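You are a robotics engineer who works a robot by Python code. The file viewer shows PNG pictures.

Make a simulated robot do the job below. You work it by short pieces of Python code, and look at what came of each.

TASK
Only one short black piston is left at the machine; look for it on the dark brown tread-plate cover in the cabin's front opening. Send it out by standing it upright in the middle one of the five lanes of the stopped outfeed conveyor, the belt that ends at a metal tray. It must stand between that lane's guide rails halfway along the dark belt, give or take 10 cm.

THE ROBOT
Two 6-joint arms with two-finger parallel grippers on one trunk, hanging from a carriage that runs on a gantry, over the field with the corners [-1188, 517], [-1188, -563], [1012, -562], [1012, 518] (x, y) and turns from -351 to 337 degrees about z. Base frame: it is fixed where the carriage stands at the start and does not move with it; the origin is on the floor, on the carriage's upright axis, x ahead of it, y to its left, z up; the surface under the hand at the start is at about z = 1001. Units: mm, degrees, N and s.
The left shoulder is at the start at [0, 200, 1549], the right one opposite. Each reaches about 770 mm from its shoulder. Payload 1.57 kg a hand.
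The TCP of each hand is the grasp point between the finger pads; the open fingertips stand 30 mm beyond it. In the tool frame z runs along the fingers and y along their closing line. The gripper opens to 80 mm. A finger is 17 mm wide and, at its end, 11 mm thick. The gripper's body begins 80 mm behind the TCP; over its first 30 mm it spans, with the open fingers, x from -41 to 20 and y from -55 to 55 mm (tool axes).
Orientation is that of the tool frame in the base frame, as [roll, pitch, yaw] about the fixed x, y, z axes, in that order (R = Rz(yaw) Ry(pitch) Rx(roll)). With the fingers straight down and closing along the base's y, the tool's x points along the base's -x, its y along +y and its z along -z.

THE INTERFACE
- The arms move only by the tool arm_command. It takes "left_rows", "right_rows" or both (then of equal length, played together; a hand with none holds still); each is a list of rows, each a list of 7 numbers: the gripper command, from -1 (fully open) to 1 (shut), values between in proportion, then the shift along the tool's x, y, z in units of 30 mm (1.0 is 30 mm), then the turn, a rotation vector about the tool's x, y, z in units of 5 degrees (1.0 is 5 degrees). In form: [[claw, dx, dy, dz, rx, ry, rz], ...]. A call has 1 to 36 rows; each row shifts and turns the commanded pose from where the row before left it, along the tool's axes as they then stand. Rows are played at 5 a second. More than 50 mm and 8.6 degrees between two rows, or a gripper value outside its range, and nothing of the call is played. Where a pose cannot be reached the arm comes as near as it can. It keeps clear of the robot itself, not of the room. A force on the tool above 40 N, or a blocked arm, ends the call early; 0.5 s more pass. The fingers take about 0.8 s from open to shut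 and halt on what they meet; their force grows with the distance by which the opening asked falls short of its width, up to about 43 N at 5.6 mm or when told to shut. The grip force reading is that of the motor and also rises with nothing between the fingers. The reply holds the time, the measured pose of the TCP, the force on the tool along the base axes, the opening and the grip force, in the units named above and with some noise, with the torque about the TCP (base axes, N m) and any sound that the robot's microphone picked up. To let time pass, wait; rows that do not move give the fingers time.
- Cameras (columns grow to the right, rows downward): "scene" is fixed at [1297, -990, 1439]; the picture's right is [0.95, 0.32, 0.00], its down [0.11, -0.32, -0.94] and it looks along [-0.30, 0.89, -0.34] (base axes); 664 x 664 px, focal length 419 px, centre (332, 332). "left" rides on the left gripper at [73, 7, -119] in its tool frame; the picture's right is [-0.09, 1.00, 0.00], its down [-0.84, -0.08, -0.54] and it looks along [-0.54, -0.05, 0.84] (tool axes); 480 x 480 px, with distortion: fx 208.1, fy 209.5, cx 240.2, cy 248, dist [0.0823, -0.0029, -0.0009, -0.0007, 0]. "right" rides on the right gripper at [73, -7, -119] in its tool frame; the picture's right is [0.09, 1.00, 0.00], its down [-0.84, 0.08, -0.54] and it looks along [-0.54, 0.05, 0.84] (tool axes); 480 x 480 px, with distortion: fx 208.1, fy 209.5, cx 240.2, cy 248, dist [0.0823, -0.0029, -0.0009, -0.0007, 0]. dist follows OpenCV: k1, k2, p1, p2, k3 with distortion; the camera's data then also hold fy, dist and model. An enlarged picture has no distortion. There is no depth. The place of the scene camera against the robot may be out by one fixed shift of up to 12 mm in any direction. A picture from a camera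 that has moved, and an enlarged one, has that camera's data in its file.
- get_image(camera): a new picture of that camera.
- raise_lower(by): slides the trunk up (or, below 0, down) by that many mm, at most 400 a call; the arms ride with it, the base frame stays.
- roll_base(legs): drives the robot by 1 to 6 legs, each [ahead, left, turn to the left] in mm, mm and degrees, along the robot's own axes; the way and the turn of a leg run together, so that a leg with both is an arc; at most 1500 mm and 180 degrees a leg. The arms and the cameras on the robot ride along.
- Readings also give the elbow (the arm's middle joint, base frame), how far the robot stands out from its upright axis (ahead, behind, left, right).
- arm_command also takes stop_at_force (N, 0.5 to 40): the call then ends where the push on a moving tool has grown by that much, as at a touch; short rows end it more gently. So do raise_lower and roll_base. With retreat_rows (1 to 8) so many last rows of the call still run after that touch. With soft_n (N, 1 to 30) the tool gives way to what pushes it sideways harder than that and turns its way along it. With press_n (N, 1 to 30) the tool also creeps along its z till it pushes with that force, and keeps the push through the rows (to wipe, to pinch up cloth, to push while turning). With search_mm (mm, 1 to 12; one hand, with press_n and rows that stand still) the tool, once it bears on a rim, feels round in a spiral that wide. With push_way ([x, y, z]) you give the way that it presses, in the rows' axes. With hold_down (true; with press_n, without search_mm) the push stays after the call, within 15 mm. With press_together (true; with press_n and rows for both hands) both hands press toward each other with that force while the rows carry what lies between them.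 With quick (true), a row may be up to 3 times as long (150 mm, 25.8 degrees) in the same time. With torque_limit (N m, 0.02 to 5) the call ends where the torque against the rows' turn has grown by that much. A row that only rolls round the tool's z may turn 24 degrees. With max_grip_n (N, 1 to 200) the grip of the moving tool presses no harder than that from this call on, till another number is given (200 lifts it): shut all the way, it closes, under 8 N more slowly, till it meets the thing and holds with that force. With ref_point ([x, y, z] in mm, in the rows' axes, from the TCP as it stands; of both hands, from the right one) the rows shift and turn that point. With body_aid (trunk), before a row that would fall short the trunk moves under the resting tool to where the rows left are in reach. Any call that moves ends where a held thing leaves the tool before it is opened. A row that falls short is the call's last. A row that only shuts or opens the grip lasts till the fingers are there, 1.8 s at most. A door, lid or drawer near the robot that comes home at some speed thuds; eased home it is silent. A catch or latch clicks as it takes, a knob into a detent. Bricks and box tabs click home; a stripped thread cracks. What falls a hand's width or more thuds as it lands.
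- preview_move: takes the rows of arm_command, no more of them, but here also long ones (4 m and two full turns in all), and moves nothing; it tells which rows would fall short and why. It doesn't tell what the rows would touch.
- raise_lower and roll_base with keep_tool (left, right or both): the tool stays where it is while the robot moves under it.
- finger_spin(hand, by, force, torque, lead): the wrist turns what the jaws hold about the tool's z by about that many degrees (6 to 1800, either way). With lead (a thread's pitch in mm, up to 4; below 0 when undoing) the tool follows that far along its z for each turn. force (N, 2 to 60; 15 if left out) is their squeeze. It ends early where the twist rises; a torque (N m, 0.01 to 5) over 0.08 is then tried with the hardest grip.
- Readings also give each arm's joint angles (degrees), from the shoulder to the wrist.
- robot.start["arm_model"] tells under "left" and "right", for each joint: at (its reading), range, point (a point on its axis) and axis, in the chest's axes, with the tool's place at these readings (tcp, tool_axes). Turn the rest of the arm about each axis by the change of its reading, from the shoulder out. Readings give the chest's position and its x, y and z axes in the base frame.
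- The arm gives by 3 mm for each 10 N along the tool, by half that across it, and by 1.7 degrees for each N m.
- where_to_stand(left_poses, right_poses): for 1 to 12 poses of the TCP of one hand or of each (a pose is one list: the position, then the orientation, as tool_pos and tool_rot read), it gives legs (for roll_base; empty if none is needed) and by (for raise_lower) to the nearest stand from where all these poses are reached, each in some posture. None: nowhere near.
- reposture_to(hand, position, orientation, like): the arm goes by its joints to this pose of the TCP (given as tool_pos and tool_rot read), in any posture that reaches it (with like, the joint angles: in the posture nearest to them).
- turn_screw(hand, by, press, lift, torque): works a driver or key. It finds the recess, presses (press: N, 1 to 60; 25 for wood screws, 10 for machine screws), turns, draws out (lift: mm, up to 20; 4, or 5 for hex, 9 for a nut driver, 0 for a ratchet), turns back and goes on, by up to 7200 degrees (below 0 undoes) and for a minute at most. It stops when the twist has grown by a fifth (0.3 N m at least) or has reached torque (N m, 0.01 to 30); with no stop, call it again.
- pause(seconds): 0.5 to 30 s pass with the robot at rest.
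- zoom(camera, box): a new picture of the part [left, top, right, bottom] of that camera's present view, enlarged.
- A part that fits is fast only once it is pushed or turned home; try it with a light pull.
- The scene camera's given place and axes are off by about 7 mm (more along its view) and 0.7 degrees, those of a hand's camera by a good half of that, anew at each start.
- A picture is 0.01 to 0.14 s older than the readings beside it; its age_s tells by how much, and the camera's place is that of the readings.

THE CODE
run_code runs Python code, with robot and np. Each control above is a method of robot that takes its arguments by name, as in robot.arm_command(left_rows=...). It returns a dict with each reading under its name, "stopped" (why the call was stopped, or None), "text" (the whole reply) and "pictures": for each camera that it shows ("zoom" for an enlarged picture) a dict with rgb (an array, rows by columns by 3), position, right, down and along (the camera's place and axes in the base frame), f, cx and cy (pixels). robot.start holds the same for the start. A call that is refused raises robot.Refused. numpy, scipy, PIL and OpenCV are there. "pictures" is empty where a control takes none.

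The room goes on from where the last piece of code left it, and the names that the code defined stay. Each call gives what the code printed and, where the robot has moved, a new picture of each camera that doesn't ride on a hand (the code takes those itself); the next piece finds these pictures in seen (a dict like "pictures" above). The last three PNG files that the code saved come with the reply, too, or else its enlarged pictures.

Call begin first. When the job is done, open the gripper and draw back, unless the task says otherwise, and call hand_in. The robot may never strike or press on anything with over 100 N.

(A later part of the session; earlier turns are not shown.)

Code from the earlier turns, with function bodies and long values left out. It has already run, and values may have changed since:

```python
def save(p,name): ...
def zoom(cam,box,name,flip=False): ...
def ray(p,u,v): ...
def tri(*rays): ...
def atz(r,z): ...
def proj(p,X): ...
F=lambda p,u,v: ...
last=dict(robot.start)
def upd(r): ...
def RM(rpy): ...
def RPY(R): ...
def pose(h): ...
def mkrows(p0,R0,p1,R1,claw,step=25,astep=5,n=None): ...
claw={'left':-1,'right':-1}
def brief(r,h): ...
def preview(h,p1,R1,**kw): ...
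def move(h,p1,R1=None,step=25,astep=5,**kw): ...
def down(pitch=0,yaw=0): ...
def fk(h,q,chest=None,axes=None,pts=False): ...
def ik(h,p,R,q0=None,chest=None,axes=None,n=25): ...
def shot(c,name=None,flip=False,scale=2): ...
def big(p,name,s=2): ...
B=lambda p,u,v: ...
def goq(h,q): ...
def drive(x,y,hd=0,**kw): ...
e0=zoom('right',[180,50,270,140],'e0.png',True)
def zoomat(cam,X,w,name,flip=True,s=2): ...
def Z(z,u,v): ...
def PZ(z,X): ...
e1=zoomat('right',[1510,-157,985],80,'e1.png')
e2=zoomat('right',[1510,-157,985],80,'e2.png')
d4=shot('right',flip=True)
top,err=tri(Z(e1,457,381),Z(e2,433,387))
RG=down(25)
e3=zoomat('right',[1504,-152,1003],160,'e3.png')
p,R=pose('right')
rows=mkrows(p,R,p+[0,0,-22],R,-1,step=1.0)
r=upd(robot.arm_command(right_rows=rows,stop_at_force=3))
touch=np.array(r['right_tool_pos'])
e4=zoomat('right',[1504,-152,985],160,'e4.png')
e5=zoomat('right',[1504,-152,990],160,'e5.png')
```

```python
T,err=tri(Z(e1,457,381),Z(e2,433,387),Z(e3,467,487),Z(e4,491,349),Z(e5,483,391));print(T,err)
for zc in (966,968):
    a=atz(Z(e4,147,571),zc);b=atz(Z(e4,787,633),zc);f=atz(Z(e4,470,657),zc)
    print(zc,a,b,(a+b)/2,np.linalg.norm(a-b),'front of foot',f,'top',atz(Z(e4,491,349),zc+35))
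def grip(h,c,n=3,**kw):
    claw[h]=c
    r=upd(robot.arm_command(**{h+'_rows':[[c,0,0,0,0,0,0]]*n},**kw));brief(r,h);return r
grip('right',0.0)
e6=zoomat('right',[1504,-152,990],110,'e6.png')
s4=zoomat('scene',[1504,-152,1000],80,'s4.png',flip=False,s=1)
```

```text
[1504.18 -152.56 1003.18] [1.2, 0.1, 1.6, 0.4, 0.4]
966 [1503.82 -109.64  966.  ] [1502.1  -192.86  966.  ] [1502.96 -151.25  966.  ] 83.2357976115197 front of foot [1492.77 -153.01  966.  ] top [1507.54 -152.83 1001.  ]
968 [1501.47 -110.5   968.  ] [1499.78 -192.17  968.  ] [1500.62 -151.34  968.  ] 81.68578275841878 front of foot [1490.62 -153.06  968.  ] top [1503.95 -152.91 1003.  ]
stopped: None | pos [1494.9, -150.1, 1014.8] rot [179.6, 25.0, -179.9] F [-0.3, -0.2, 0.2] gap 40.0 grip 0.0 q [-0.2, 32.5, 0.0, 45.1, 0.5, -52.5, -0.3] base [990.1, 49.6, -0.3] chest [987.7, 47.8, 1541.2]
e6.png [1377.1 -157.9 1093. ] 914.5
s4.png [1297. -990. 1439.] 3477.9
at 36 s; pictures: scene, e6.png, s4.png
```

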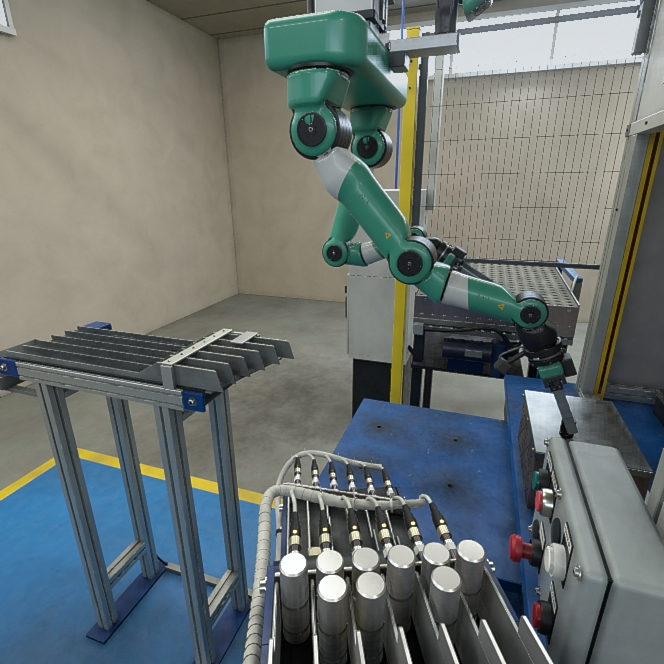

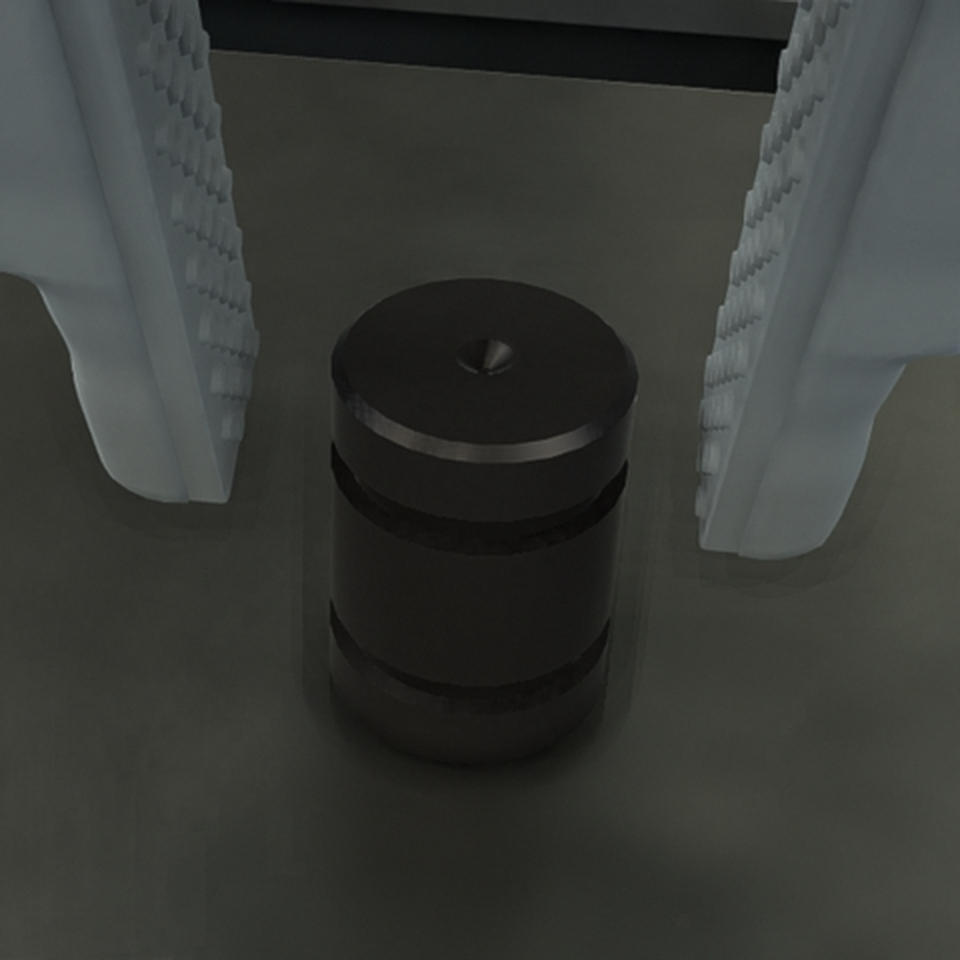

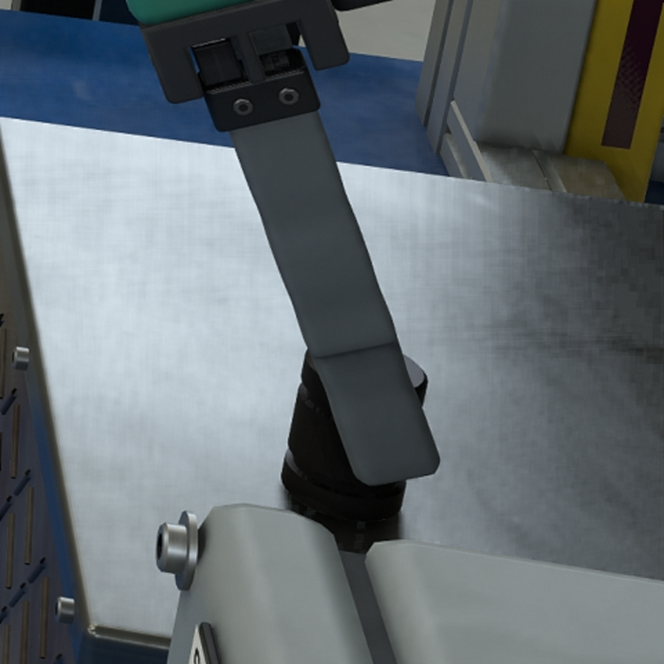

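```python
p,R=pose('right')
d=R.T@np.array([-1.5,-0.7,0.3])/30
r=upd(robot.arm_command(right_rows=[[0.0,*map(float,d),0,0,0],[0.0,0,0,0,0,0,0]]));brief(r,'right')
r=upd(robot.pause(seconds=1));brief(r,'right');F0=np.array(r['right_contact_force'])
grip('right',1.0,n=7,max_grip_n=30)
r=upd(robot.pause(seconds=0.6));brief(r,'right')
gp,gR=pose('right')
e7=zoomat('right',[1504,-152,990],110,'e7.png')
```

```text
stopped: None | pos [1493.2, -150.7, 1015.0] rot [179.6, 25.0, -179.9] F [0.5, 0.0, 0.1] gap 40.0 grip 0.1 q [-0.2, 32.2, 0.0, 45.3, 0.5, -52.5, -0.4] base [990.1, 49.6, -0.3] chest [987.6, 47.8, 1541.2]
stopped: None | pos [1493.4, -150.7, 1015.1] rot [179.6, 25.0, -179.9] F [0.6, 0.6, 0.1] gap 40.0 grip 0.1 q [-0.2, 32.2, 0.0, 45.2, 0.5, -52.5, -0.4] base [990.1, 49.6, -0.3] chest [987.7, 47.8, 1541.2]
stopped: None | pos [1493.4, -150.7, 1015.1] rot [179.6, 25.0, -179.9] F [0.3, 0.8, 0.9] gap 24.9 grip 28.2 q [-0.2, 32.2, 0.0, 45.2, 0.6, -52.5, -0.4] base [990.1, 49.6, -0.3] chest [987.6, 47.8, 1541.2]
stopped: None | pos [1493.4, -150.7, 1015.1] rot [179.6, 25.0, -179.9] F [0.4, 0.0, 0.6] gap 24.9 grip 28.2 q [-0.2, 32.2, 0.0, 45.2, 0.6, -52.5, -0.4] base [990.1, 49.6, -0.3] chest [987.6, 47.8, 1541.2]
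e7.png [1376.6 -157.3 1091.5] 914.5
at 41 s; pictures: scene, e7.png
```

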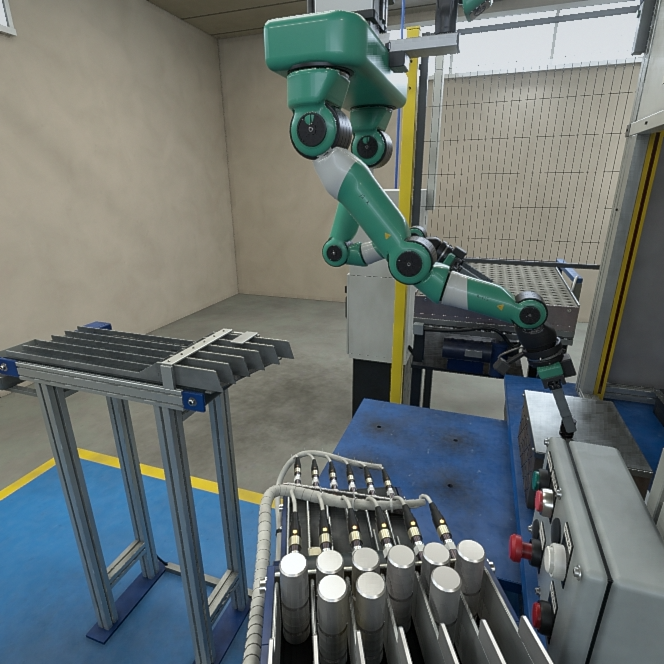

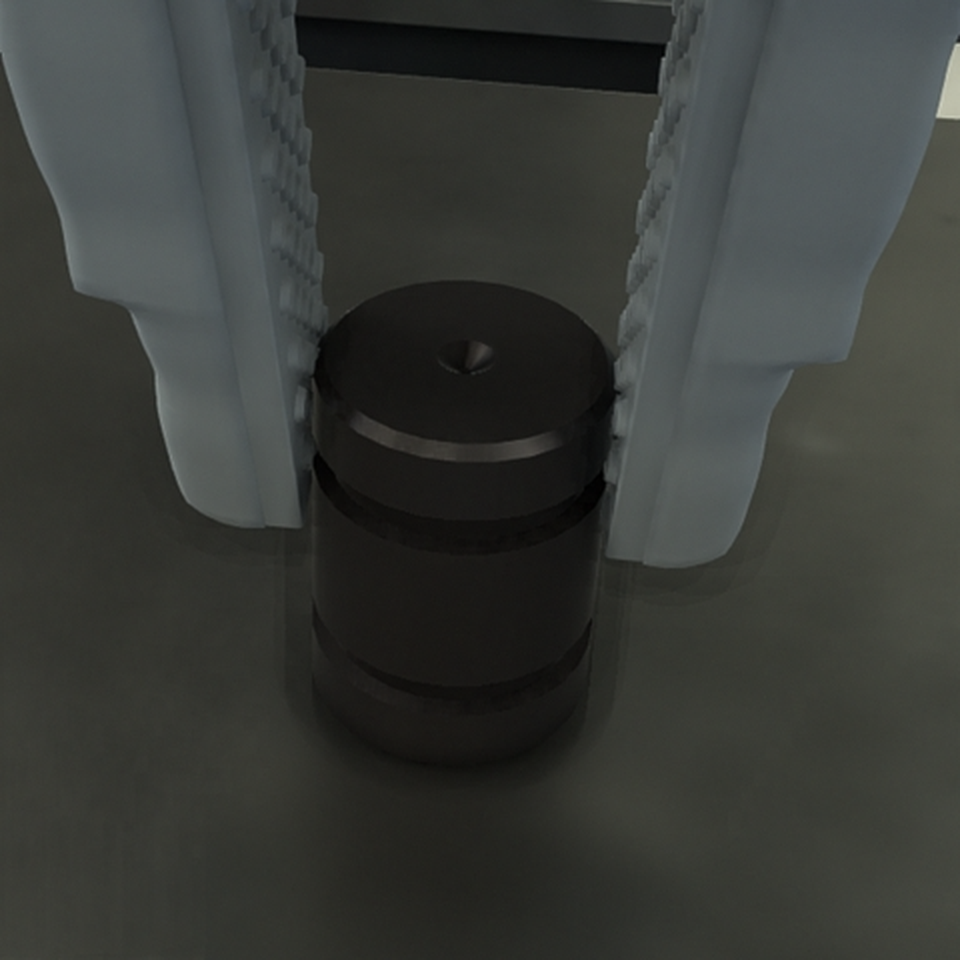

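```python
r=upd(robot.raise_lower(by=25));brief(r,'right')
r=upd(robot.raise_lower(by=65));brief(r,'right')
r=upd(robot.pause(seconds=0.6));brief(r,'right')
off=gR.T@(np.array([1504,-152,990])-gp)
def held():
    p,R=pose('right');return p+R@off
e8=zoomat('right',held(),110,'e8.png')
s5=zoomat('scene',held(),110,'s5.png',flip=False,s=1)
```

```text
stopped: None | pos [1494.0, -151.7, 1040.7] rot [179.6, 25.0, -179.9] F [0.3, -0.4, -1.2] gap 24.9 grip 28.9 q [-0.1, 32.2, 0.0, 45.2, 0.6, -52.5, -0.5] base [990.1, 49.6, -0.3] chest [989.0, 45.8, 1567.3]
stopped: None | pos [1493.7, -151.3, 1104.3] rot [179.6, 25.0, -179.9] F [-0.1, 0.3, -1.4] gap 24.9 grip 28.4 q [-0.1, 32.3, 0.0, 45.0, 0.6, -52.4, -0.5] base [990.1, 49.6, -0.3] chest [987.5, 47.2, 1631.1]
stopped: None | pos [1493.9, -151.4, 1104.7] rot [179.6, 25.0, -179.9] F [-0.5, 0.2, -1.7] gap 24.9 grip 28.9 q [-0.1, 32.2, 0.0, 45.3, 0.6, -52.6, -0.5] base [990.1, 49.6, -0.3] chest [987.5, 47.2, 1630.9]
e8.png [1376.8 -159.  1181.4] 914.5
s5.png [1297. -990. 1439.] 2529.4
at 44 s; pictures: scene, e8.png, s5.png
```

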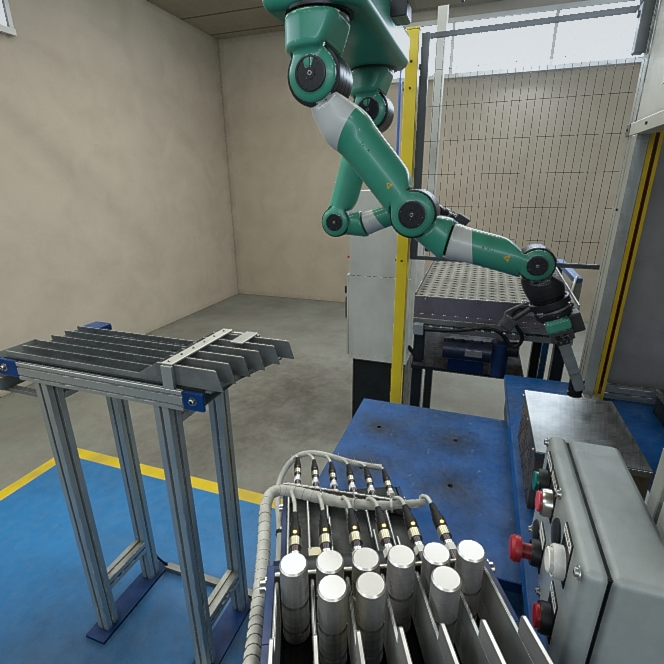

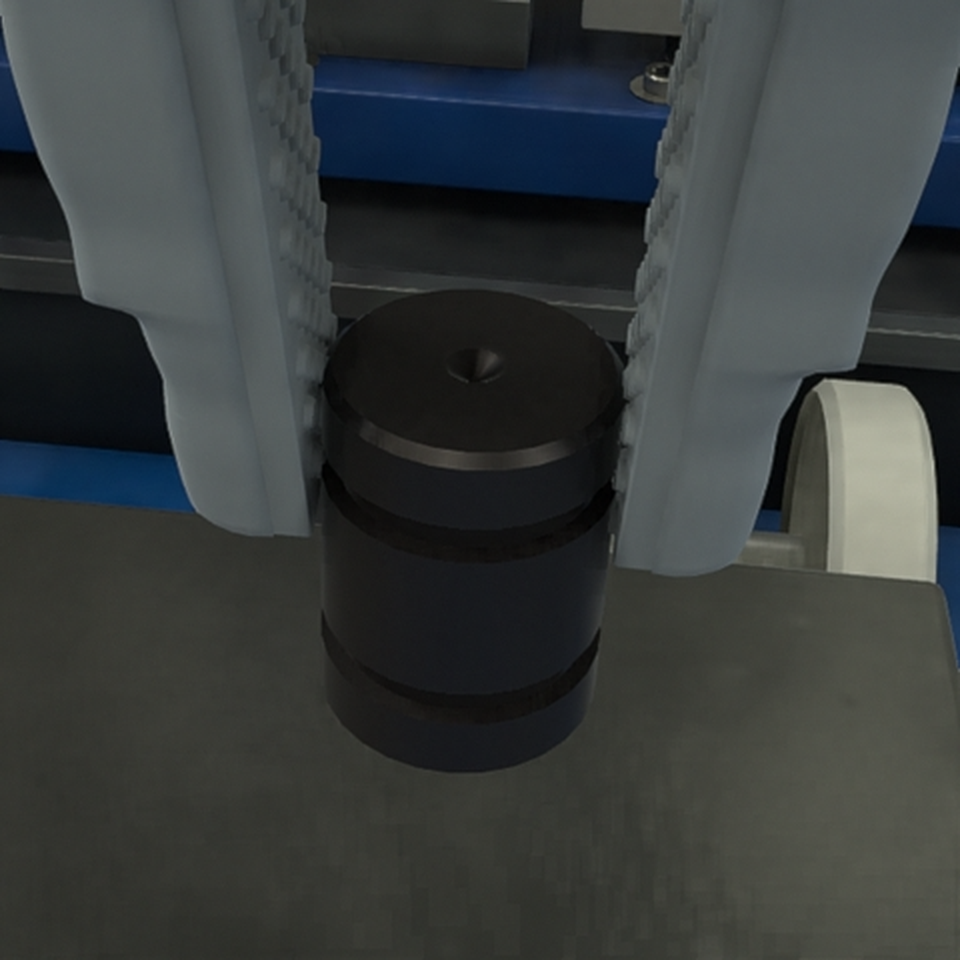

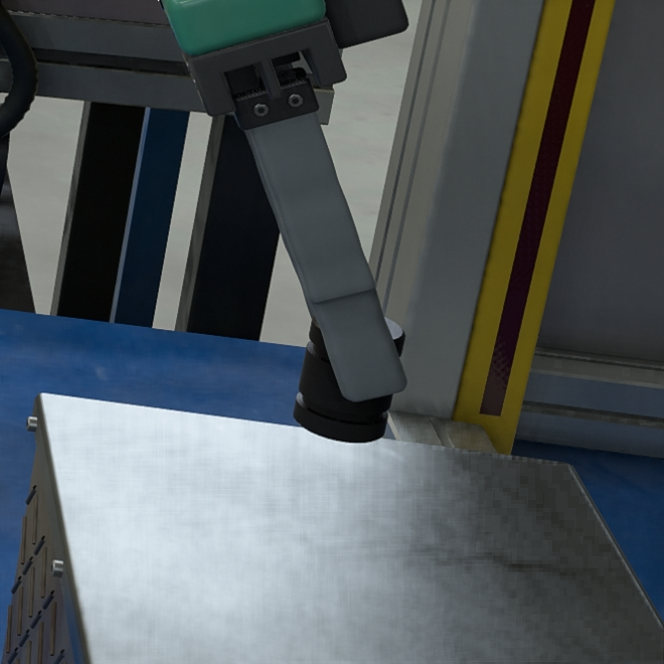

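```python
drive(740,45)
p,R=pose('right')
move('right',p+[60,0,60],gR,step=10)
assert last['right_tool_pos'][2]>1150 and last['right_finger_gap']>23
drive(300,42)
drive(-115,42)
d6=shot('right',flip=True)
print(held())
```

```text
stopped: None | pos [1247.7, -153.5, 1104.9] rot [179.6, 25.0, -179.6] F [-0.7, 0.2, -0.8] gap 24.9 grip 28.9 q [-0.1, 32.2, 0.0, 45.3, 0.6, -52.6, -0.5] base [740.6, 39.1, 0.2] chest [739.8, 42.1, 1630.6]
stopped: None | pos [1309.1, -153.6, 1167.0] rot [179.6, 25.0, -179.5] F [-0.1, 0.1, -1.2] gap 24.9 grip 28.9 q [-0.2, 50.1, 0.0, 25.2, 0.6, -50.4, -0.5] base [739.3, 39.7, -0.0] chest [740.5, 41.0, 1631.1]
stopped: None | pos [876.8, -152.2, 1166.3] rot [179.6, 25.0, -179.5] F [-0.1, 0.6, -1.2] gap 24.9 grip 28.8 q [-0.2, 50.0, 0.0, 25.4, 0.6, -50.4, -0.4] base [308.7, 40.3, 0.2] chest [307.8, 41.9, 1631.8]
stopped: None | pos [450.9, -151.5, 1167.2] rot [179.6, 25.0, -179.5] F [0.1, 0.3, -2.3] gap 24.9 grip 28.3 q [-0.2, 50.0, 0.0, 25.4, 0.6, -50.4, -0.4] base [-117.9, 44.3, 0.2] chest [-118.2, 44.2, 1629.9]
right [ 332.9 -159.  1242.4] [ 0.84  0.06 -0.53]
[ 461.51 -152.73 1142.1 ]
at 53 s; pictures: scene, right.png
```

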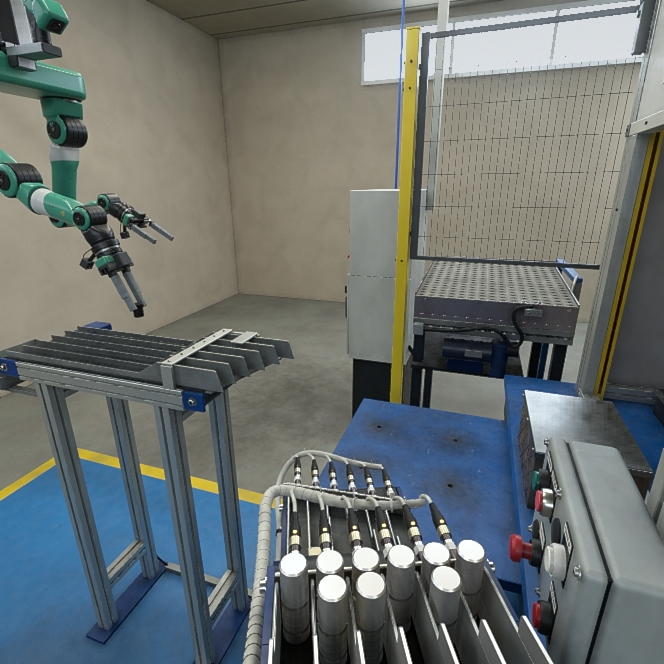

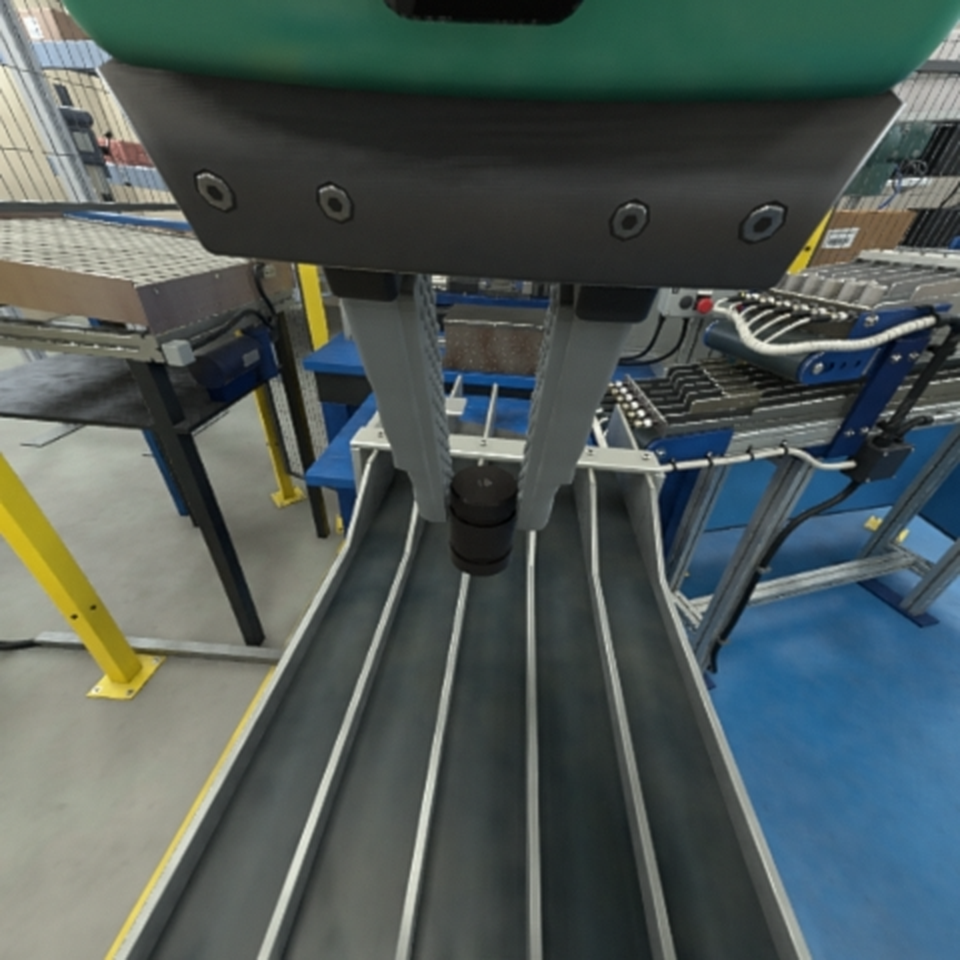

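```python
move('right',[386,-157,1105],gR,step=10)
d7=shot('right',flip=True,name='d7.png')
r=upd(robot.raise_lower(by=-25));brief(r,'right')
d8=shot('right',flip=True,name='d8.png')
e9=zoomat('right',[396,-159,1020],170,'e9.png')
s6=zoomat('scene',[396,-159,1030],100,'s6.png',flip=False,s=1)
print(held())
```

```text
stopped: None | pos [385.1, -156.8, 1104.9] rot [179.6, 25.0, -179.9] F [0.4, 0.5, -1.7] gap 24.9 grip 28.3 q [0.5, 30.6, 0.0, 48.3, 0.6, -53.9, -0.6] base [-119.7, 45.8, 0.4] chest [-118.7, 44.2, 1629.9]
right [ 266.6 -163.8 1182.2] [ 0.84  0.06 -0.53]
stopped: None | pos [385.0, -156.7, 1079.9] rot [179.6, 24.9, -180.0] F [0.4, -0.2, -1.4] gap 24.9 grip 27.8 q [0.5, 30.6, 0.0, 48.3, 0.6, -53.9, -0.6] base [-119.7, 45.8, 0.4] chest [-119.7, 42.3, 1604.8]
right [ 267.2 -164.7 1157. ] [ 0.84  0.06 -0.53]
e9.png [ 267.2 -164.7 1157. ] 596.1
s6.png [1297. -990. 1439.] 2782.3
[ 395.55 -158.02 1054.78]
at 57 s; pictures: scene, d8.png, e9.png, s6.png
```

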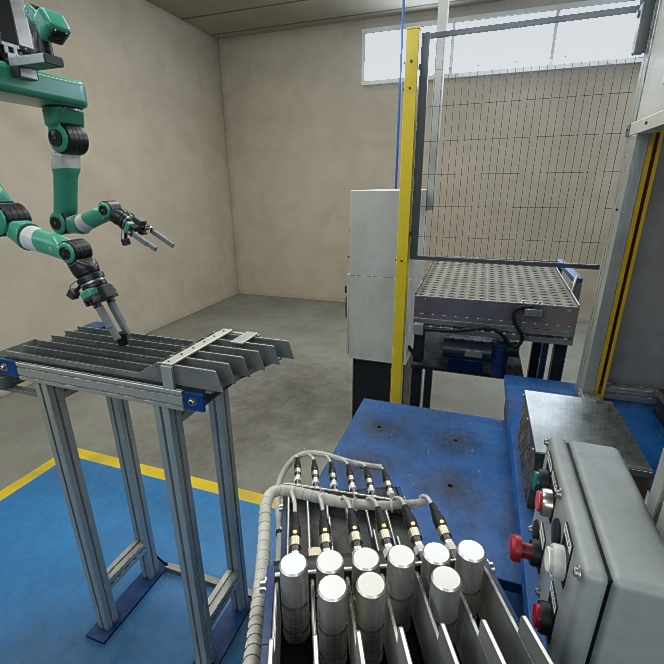

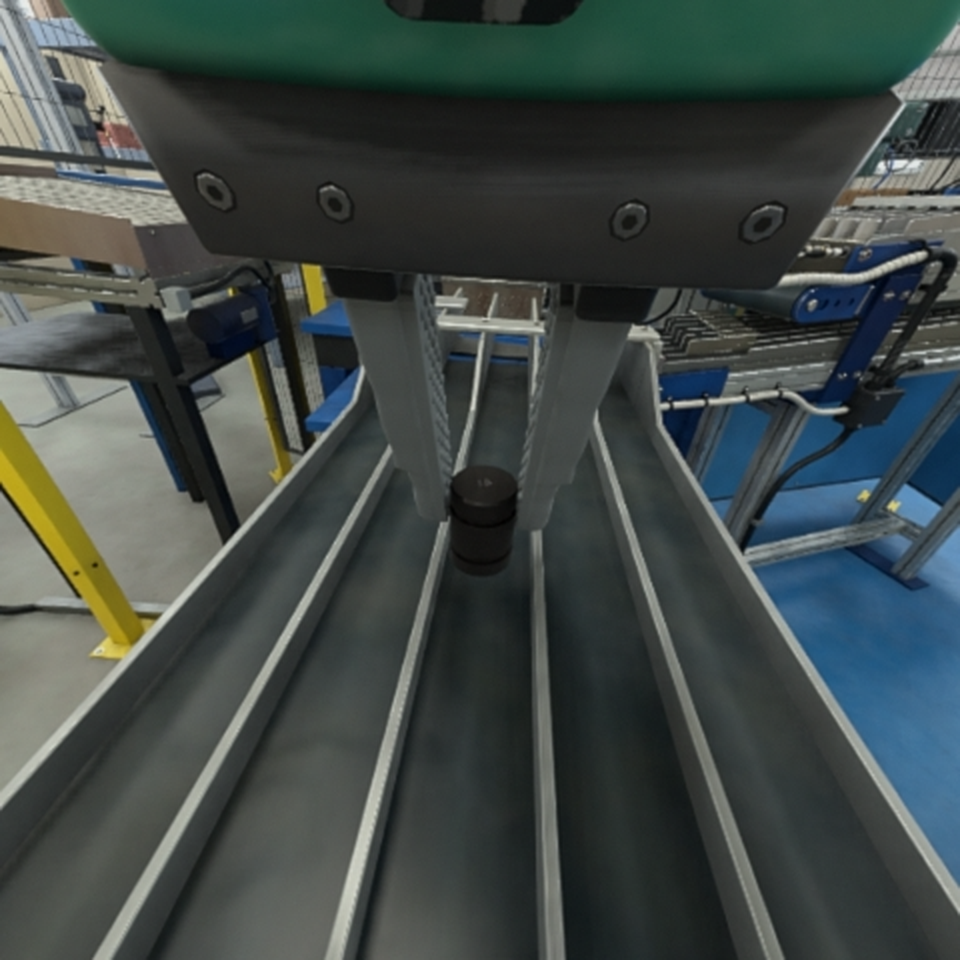

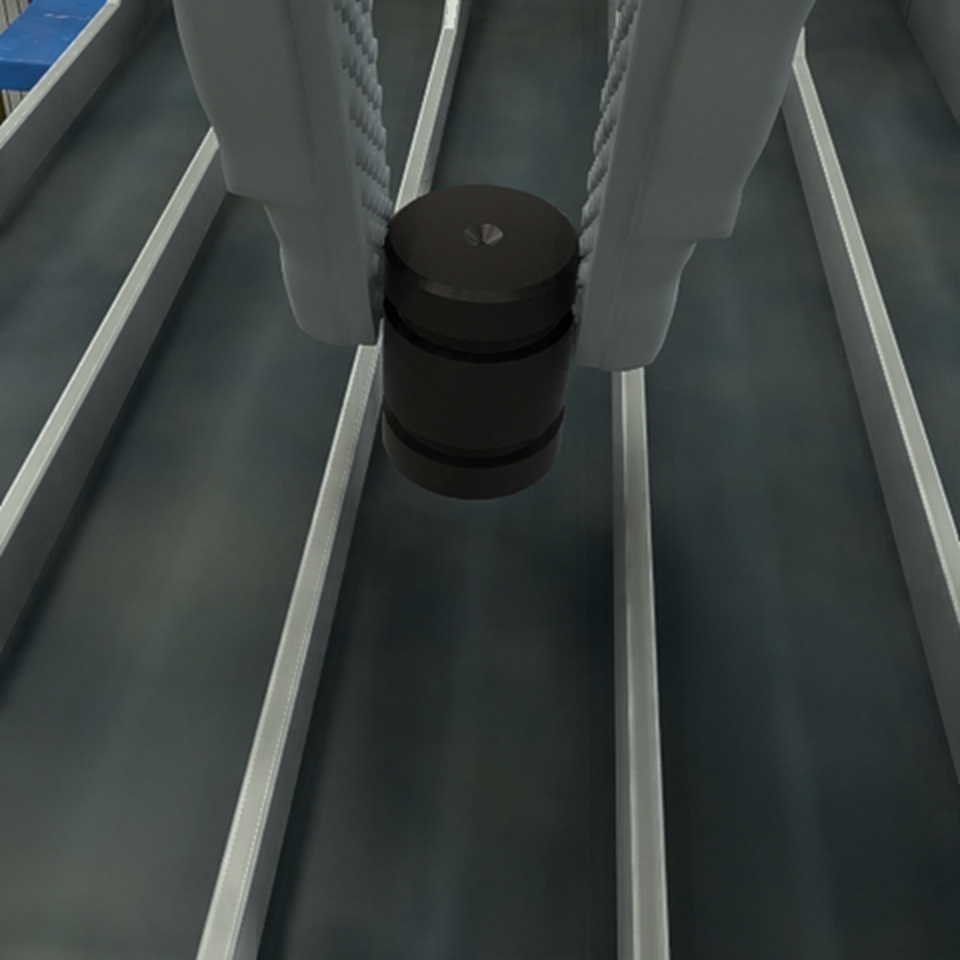

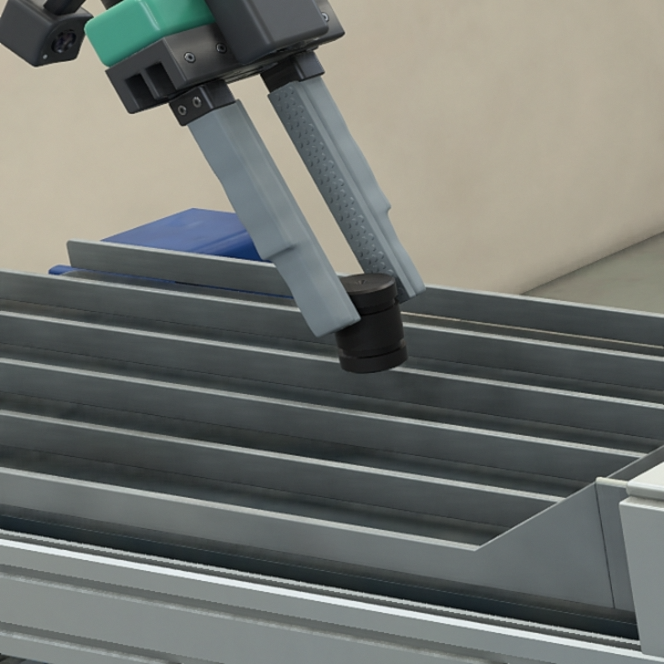

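```python
for zr_ in (1014,1017):
    print(zr_)
    for nm,pts in [('r1',[(205,150),(10,513)]),('r2',[(364,355),(215,955)]),('r3',[(633,380),(651,955)]),('r4',[(800,70),(955,590)])]:
        print(nm,[atz(Z(e9,*u),zr_) for u in pts])
zt=last['right_tool_pos'][2]+(1003.2-gp[2])
print('piston top',atz(Z(e9,484,234),zt),'bottom z',zt-35)
# rail lower edges
def aty(r,y):
    o,d=r;return o+d*(y-o[1])/d[1]
y1=atz(Z(e9,10,513),1015)[1]-1.7
print(aty(Z(e9,0,650),y1),aty(Z(e9,222,205),y1))
y4=atz(Z(e9,955,590),1015)[1]+1.7
print(aty(Z(e9,958,775),y4),aty(Z(e9,790,130),y4))
```

```text
1014
r1 [array([ 497.48,  -88.61, 1014.  ]), array([ 388.18,  -88.47, 1014.  ])]
r2 [array([ 431.18, -136.29, 1014.  ]), array([ 330.25, -136.01, 1014.  ])]
r3 [array([ 430.43, -184.89, 1014.  ]), array([ 335.14, -183.97, 1014.  ])]
r4 [array([ 560.16, -233.49, 1014.  ]), array([ 389.95, -231.07, 1014.  ])]
1017
r1 [array([ 492.65,  -90.2 , 1017.  ]), array([ 385.65,  -90.07, 1017.  ])]
r2 [array([ 427.74, -136.88, 1017.  ]), array([ 328.93, -136.61, 1017.  ])]
r3 [array([ 427.01, -184.47, 1017.  ]), array([ 333.72, -183.56, 1017.  ])]
r4 [array([ 554.01, -232.05, 1017.  ]), array([ 387.37, -229.67, 1017.  ])]
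piston top [ 394.85 -158.7  1068.  ] bottom z 1033.0
[ 373.74  -90.7  1000.89] [499.72 -90.7  997.5 ]
[ 368.24 -228.9  1002.05] [ 538.3  -228.9  1007.54]
at 57 s; pictures: none, as the robot has not moved
```

```python
from scipy.ndimage import map_coordinates,gaussian_filter1d
def prof(p,z,xs):
    g=np.asarray(p['rgb']).astype(float).mean(2)
    ys=np.arange(-300,-20,0.1);acc=0
    for x in xs:
        uv=np.array([proj(p,[x,y,z]) for y in ys])
        acc=acc+map_coordinates(g,[uv[:,1],uv[:,0]],order=1,mode='nearest')
    return ys,acc/len(xs)
def rails(p,z,xs):
    ys,a=prof(p,z,xs);out=[]
    for y0 in (-90,-137,-184,-231):
        m=np.abs(ys-y0)<8;b=a[m];t=b.max()-0.22*(b.max()-b.min());w=np.clip(b-t,0,None)
        out.append((ys[m]*w).sum()/w.sum())
    return np.array(out)
for z in (1010,1015,1020,1025):
    print(z)
    for nm,p in (('d6',d6),('d7',d7),('d8',d8)):
        o=rails(p,z,np.arange(375,400,4.));print(nm,o,round((o[0]-o[3])/3,2),round(o.mean(),2))
```

```text
1010
d6 [ -87.29 -134.91 -182.29 -228.57] 47.09 -158.27
d7 [ -86.12 -134.92 -183.43 -231.65] 48.51 -159.03
d8 [ -86.32 -135.6  -185.09 -234.03] 49.24 -160.26
1015
d6 [ -88.86 -135.42 -181.79 -227.11] 46.08 -158.3
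d7 [ -88.4  -135.77 -182.93 -229.71] 47.1 -159.2
d8 [ -89.01 -136.59 -184.54 -231.7 ] 47.56 -160.46
1020
d6 [ -90.42 -135.95 -181.31 -225.76] 45.11 -158.36
d7 [ -90.67 -136.57 -182.41 -227.77] 45.7 -159.35
d8 [ -91.66 -137.58 -183.93 -229.41] 45.92 -160.64
1025
d6 [ -91.98 -136.48 -180.81 -224.38] 44.13 -158.41
d7 [ -92.93 -137.38 -181.87 -225.83] 44.3 -159.5
d8 [ -94.33 -138.55 -183.24 -227.05] 44.24 -160.79
at 57 s; pictures: none, as the robot has not moved
```

```python
p,R=pose('right')
d=R.T@np.array([0,-2.0,0])/30
r=upd(robot.arm_command(right_rows=[[1,*map(float,d),0,0,0],[1,0,0,0,0,0,0]]));brief(r,'right')
r=upd(robot.raise_lower(by=-14,stop_at_force=3));brief(r,'right')
r=upd(robot.pause(seconds=0.6));brief(r,'right');print(r['right_torque'])
e10=zoomat('right',held(),130,'e10.png')
s7=zoomat('scene',[396,-159,1025],70,'s7.png',flip=False,s=1)
```

```text
stopped: None | pos [384.0, -159.3, 1079.2] rot [179.6, 24.9, -180.0] F [-0.4, 0.2, -0.8] gap 24.9 grip 28.2 q [0.7, 30.5, 0.0, 48.1, 0.8, -53.7, -0.9] base [-119.7, 45.8, 0.4] chest [-119.7, 42.3, 1605.0]
stopped: None | pos [384.5, -157.6, 1066.9] rot [179.6, 24.9, -180.0] F [0.2, 0.0, -0.6] gap 24.9 grip 28.7 q [0.7, 30.7, 0.0, 47.9, 0.7, -53.6, -0.8] base [-119.7, 45.8, 0.4] chest [-118.4, 42.5, 1592.6]
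stopped: None | pos [384.3, -157.6, 1066.7] rot [179.6, 24.9, -180.0] F [-0.6, 0.0, -0.8] gap 24.9 grip 28.6 q [0.7, 30.7, 0.0, 47.8, 0.7, -53.6, -0.8] base [-119.7, 45.8, 0.4] chest [-118.4, 42.5, 1592.6]
[0.02, 0.01, -0.01]
e10.png [ 266.9 -164.3 1142.4] 775.2
s7.png [1297. -990. 1439.] 3974.8
at 60 s; pictures: scene, e10.png, s7.png
```

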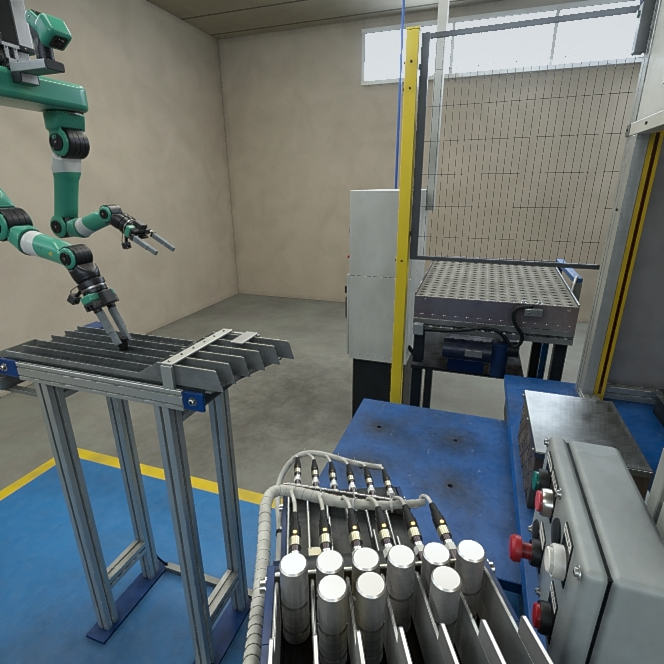

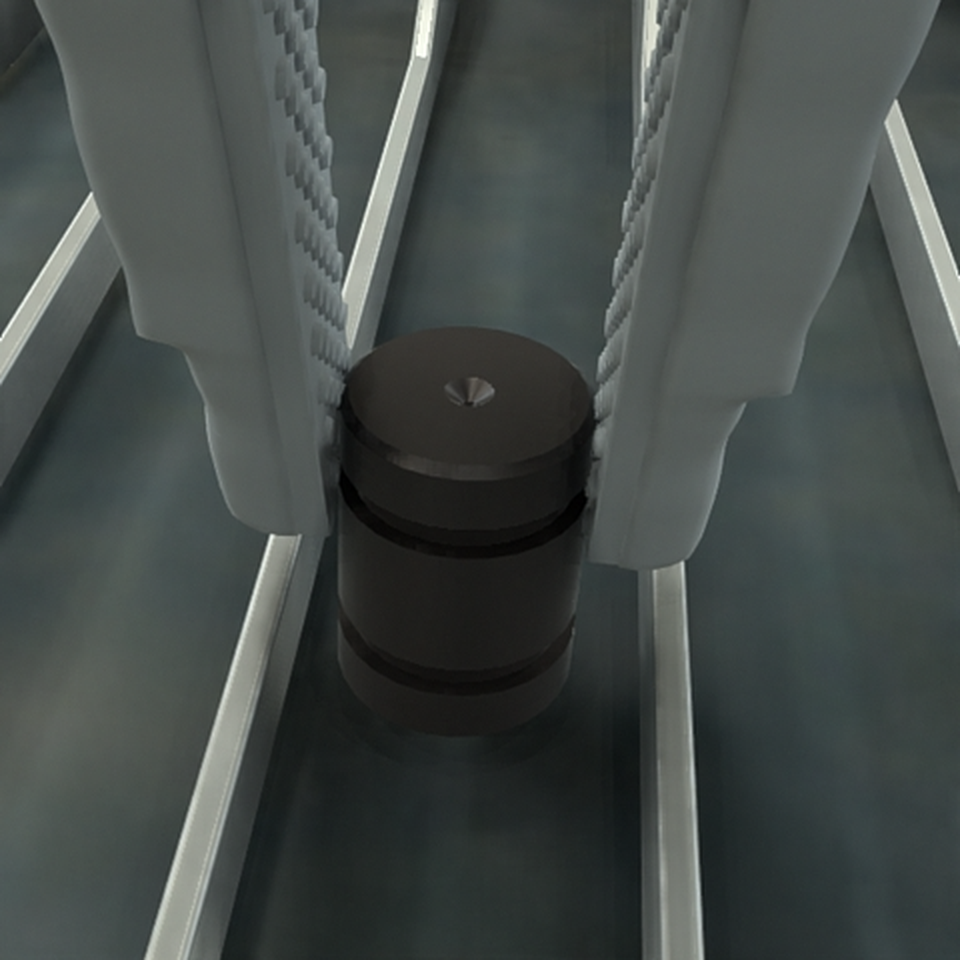

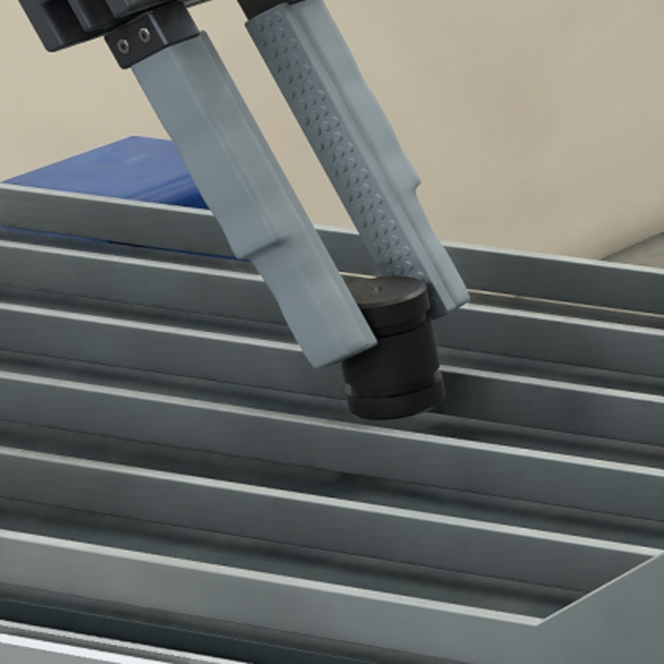

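```python
p,R=pose('right')
rows=mkrows(p,R,p+[0,-0.8,-26],R,1,step=0.8)
r=upd(robot.arm_command(right_rows=rows,stop_at_force=3));brief(r,'right');print(r['right_torque'])
r=upd(robot.pause(seconds=0.8));brief(r,'right');print(r['right_torque'])
e11=zoomat('right',held(),130,'e11.png')
s8=zoomat('scene',[396,-159,1025],70,'s8.png',flip=False,s=1)
```

```text
stopped: stopped in row 21 (right hand): the force on the tool changed by as much as was asked; the commanded pose now lies on the row's line, as far along as the tool got | pos [384.4, -158.4, 1050.7] rot [179.6, 25.0, -179.9] F [-1.1, -0.8, 0.7] gap 24.9 grip 28.4 q [0.7, 32.8, 0.0, 40.1, 0.8, -48.0, -0.9] base [-119.6, 45.8, 0.4] chest [-118.3, 42.5, 1592.6]
[0.0, -0.01, -0.05]
stopped: None | pos [384.4, -158.4, 1050.7] rot [179.6, 25.0, -179.9] F [0.5, 0.1, -0.4] gap 24.9 grip 28.0 q [0.7, 32.8, 0.0, 40.1, 0.8, -47.9, -1.0] base [-119.7, 45.8, 0.4] chest [-118.4, 42.5, 1592.6]
[-0.06, -0.02, -0.03]
e11.png [ 267.1 -165.6 1128.4] 775.6
s8.png [1297. -990. 1439.] 3974.8
at 65 s; pictures: scene, e11.png, s8.png
```

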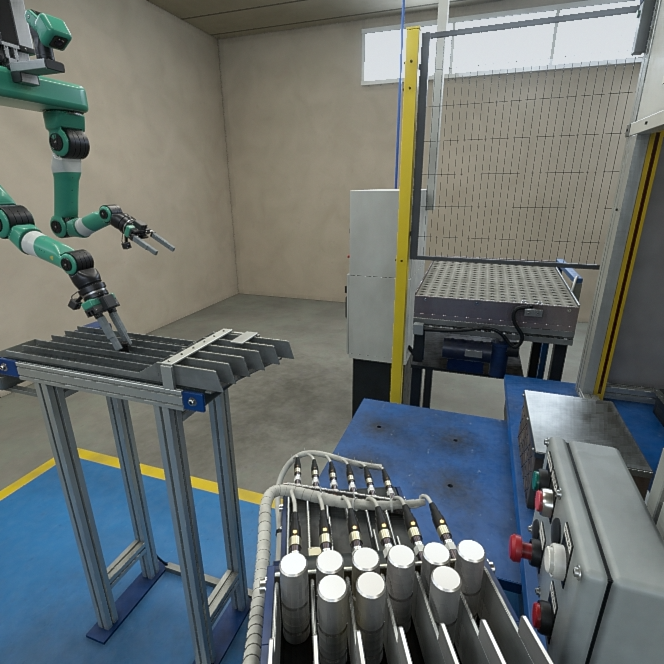

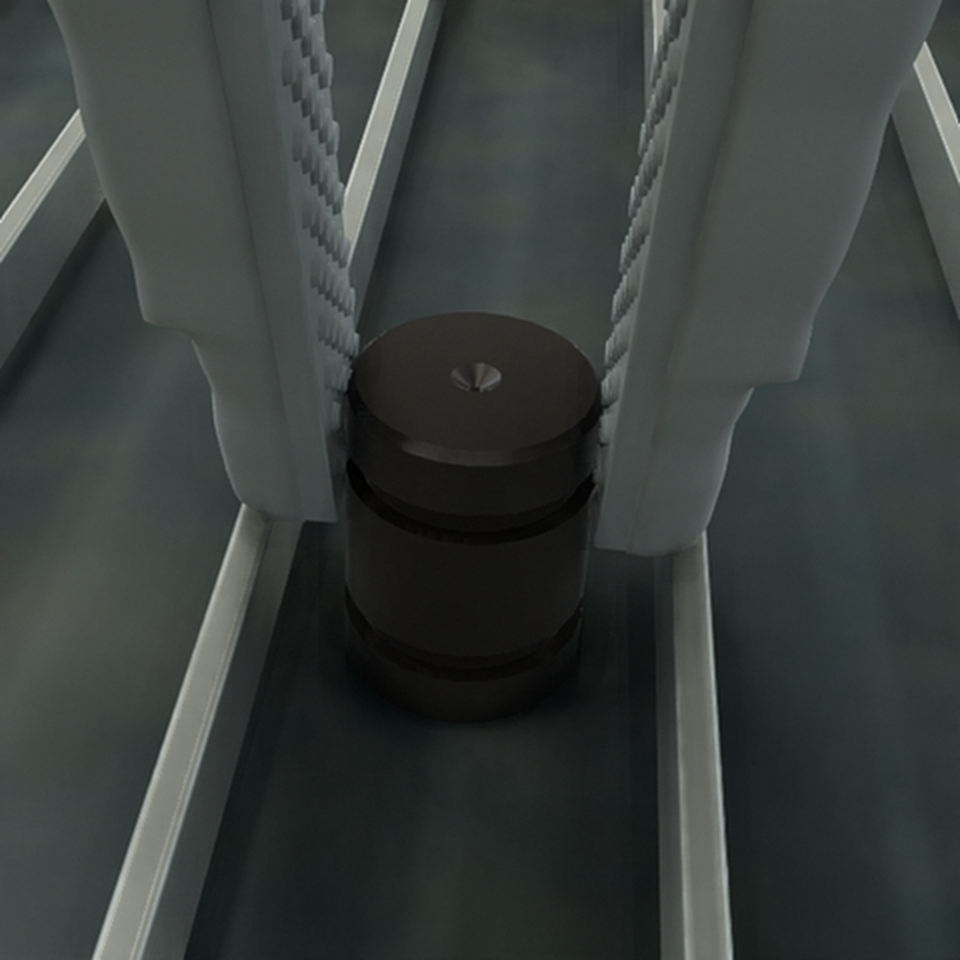

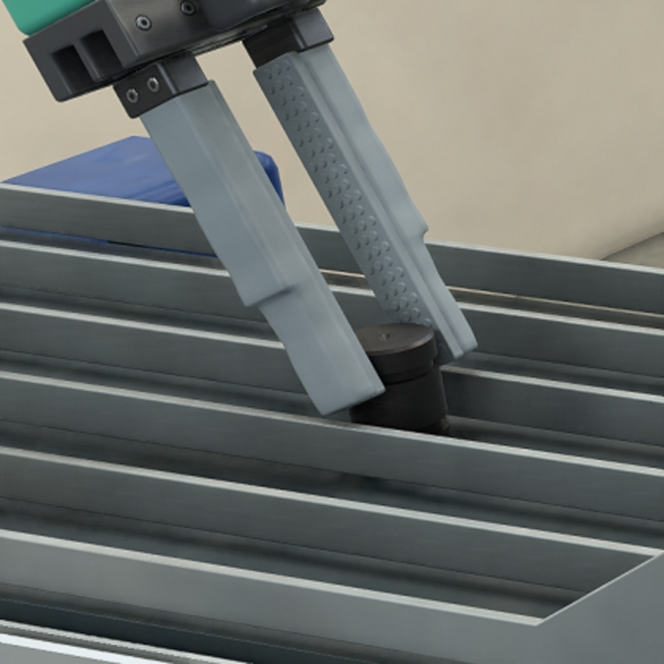

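```python
grip('right',0.18,n=6)
r=upd(robot.pause(seconds=0.6));brief(r,'right')
e12=zoomat('right',held(),130,'e12.png')
p,R=pose('right')
rows=mkrows(p,R,p+[0,0,6],R,0.18,step=2)
r=upd(robot.arm_command(right_rows=rows));brief(r,'right')
grip('right',-0.3,n=4)
r=upd(robot.raise_lower(by=38));brief(r,'right')
e13=zoomat('right',[396,-159,1020],150,'e13.png')
s9=zoomat('scene',[396,-159,1025],70,'s9.png',flip=False,s=1)
```

```text
stopped: None | pos [384.6, -158.9, 1051.7] rot [179.6, 25.0, -179.9] F [0.0, -1.2, 0.6] gap 32.9 grip 0.1 q [0.6, 32.7, 0.0, 40.2, 0.7, -48.0, -0.8] base [-119.7, 45.8, 0.4] chest [-118.4, 42.5, 1592.6]
stopped: None | pos [384.6, -158.9, 1051.6] rot [179.6, 25.0, -179.9] F [0.3, 0.5, 0.1] gap 32.9 grip 0.1 q [0.6, 32.7, 0.0, 40.2, 0.7, -48.0, -0.8] base [-119.7, 45.8, 0.4] chest [-118.4, 42.5, 1592.6]
e12.png [ 269.  -163.4 1127.7] 775.2
stopped: None | pos [384.7, -158.2, 1057.3] rot [179.6, 25.0, -179.9] F [-0.8, 1.2, -0.5] gap 32.9 grip 0.1 q [0.7, 31.9, 0.0, 43.4, 0.8, -50.3, -0.9] base [-119.7, 45.8, 0.4] chest [-118.3, 42.5, 1592.6]
stopped: None | pos [384.7, -158.3, 1057.3] rot [179.6, 25.0, 180.0] F [-0.1, 0.1, -0.6] gap 51.8 grip 0.1 q [0.8, 31.9, 0.0, 43.4, 0.8, -50.3, -0.9] base [-119.7, 45.8, 0.4] chest [-118.4, 42.5, 1592.6]
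stopped: None | pos [385.3, -158.5, 1094.2] rot [179.6, 25.0, -180.0] F [0.0, 0.1, 0.5] gap 51.8 grip 0.2 q [0.7, 32.1, 0.0, 43.0, 0.8, -50.1, -0.9] base [-119.7, 45.8, 0.4] chest [-119.1, 43.6, 1631.5]
e13.png [ 268.9 -166.2 1170.9] 673.0
s9.png [1297. -990. 1439.] 3974.8
at 71 s; pictures: scene, e12.png, e13.png, s9.png
```

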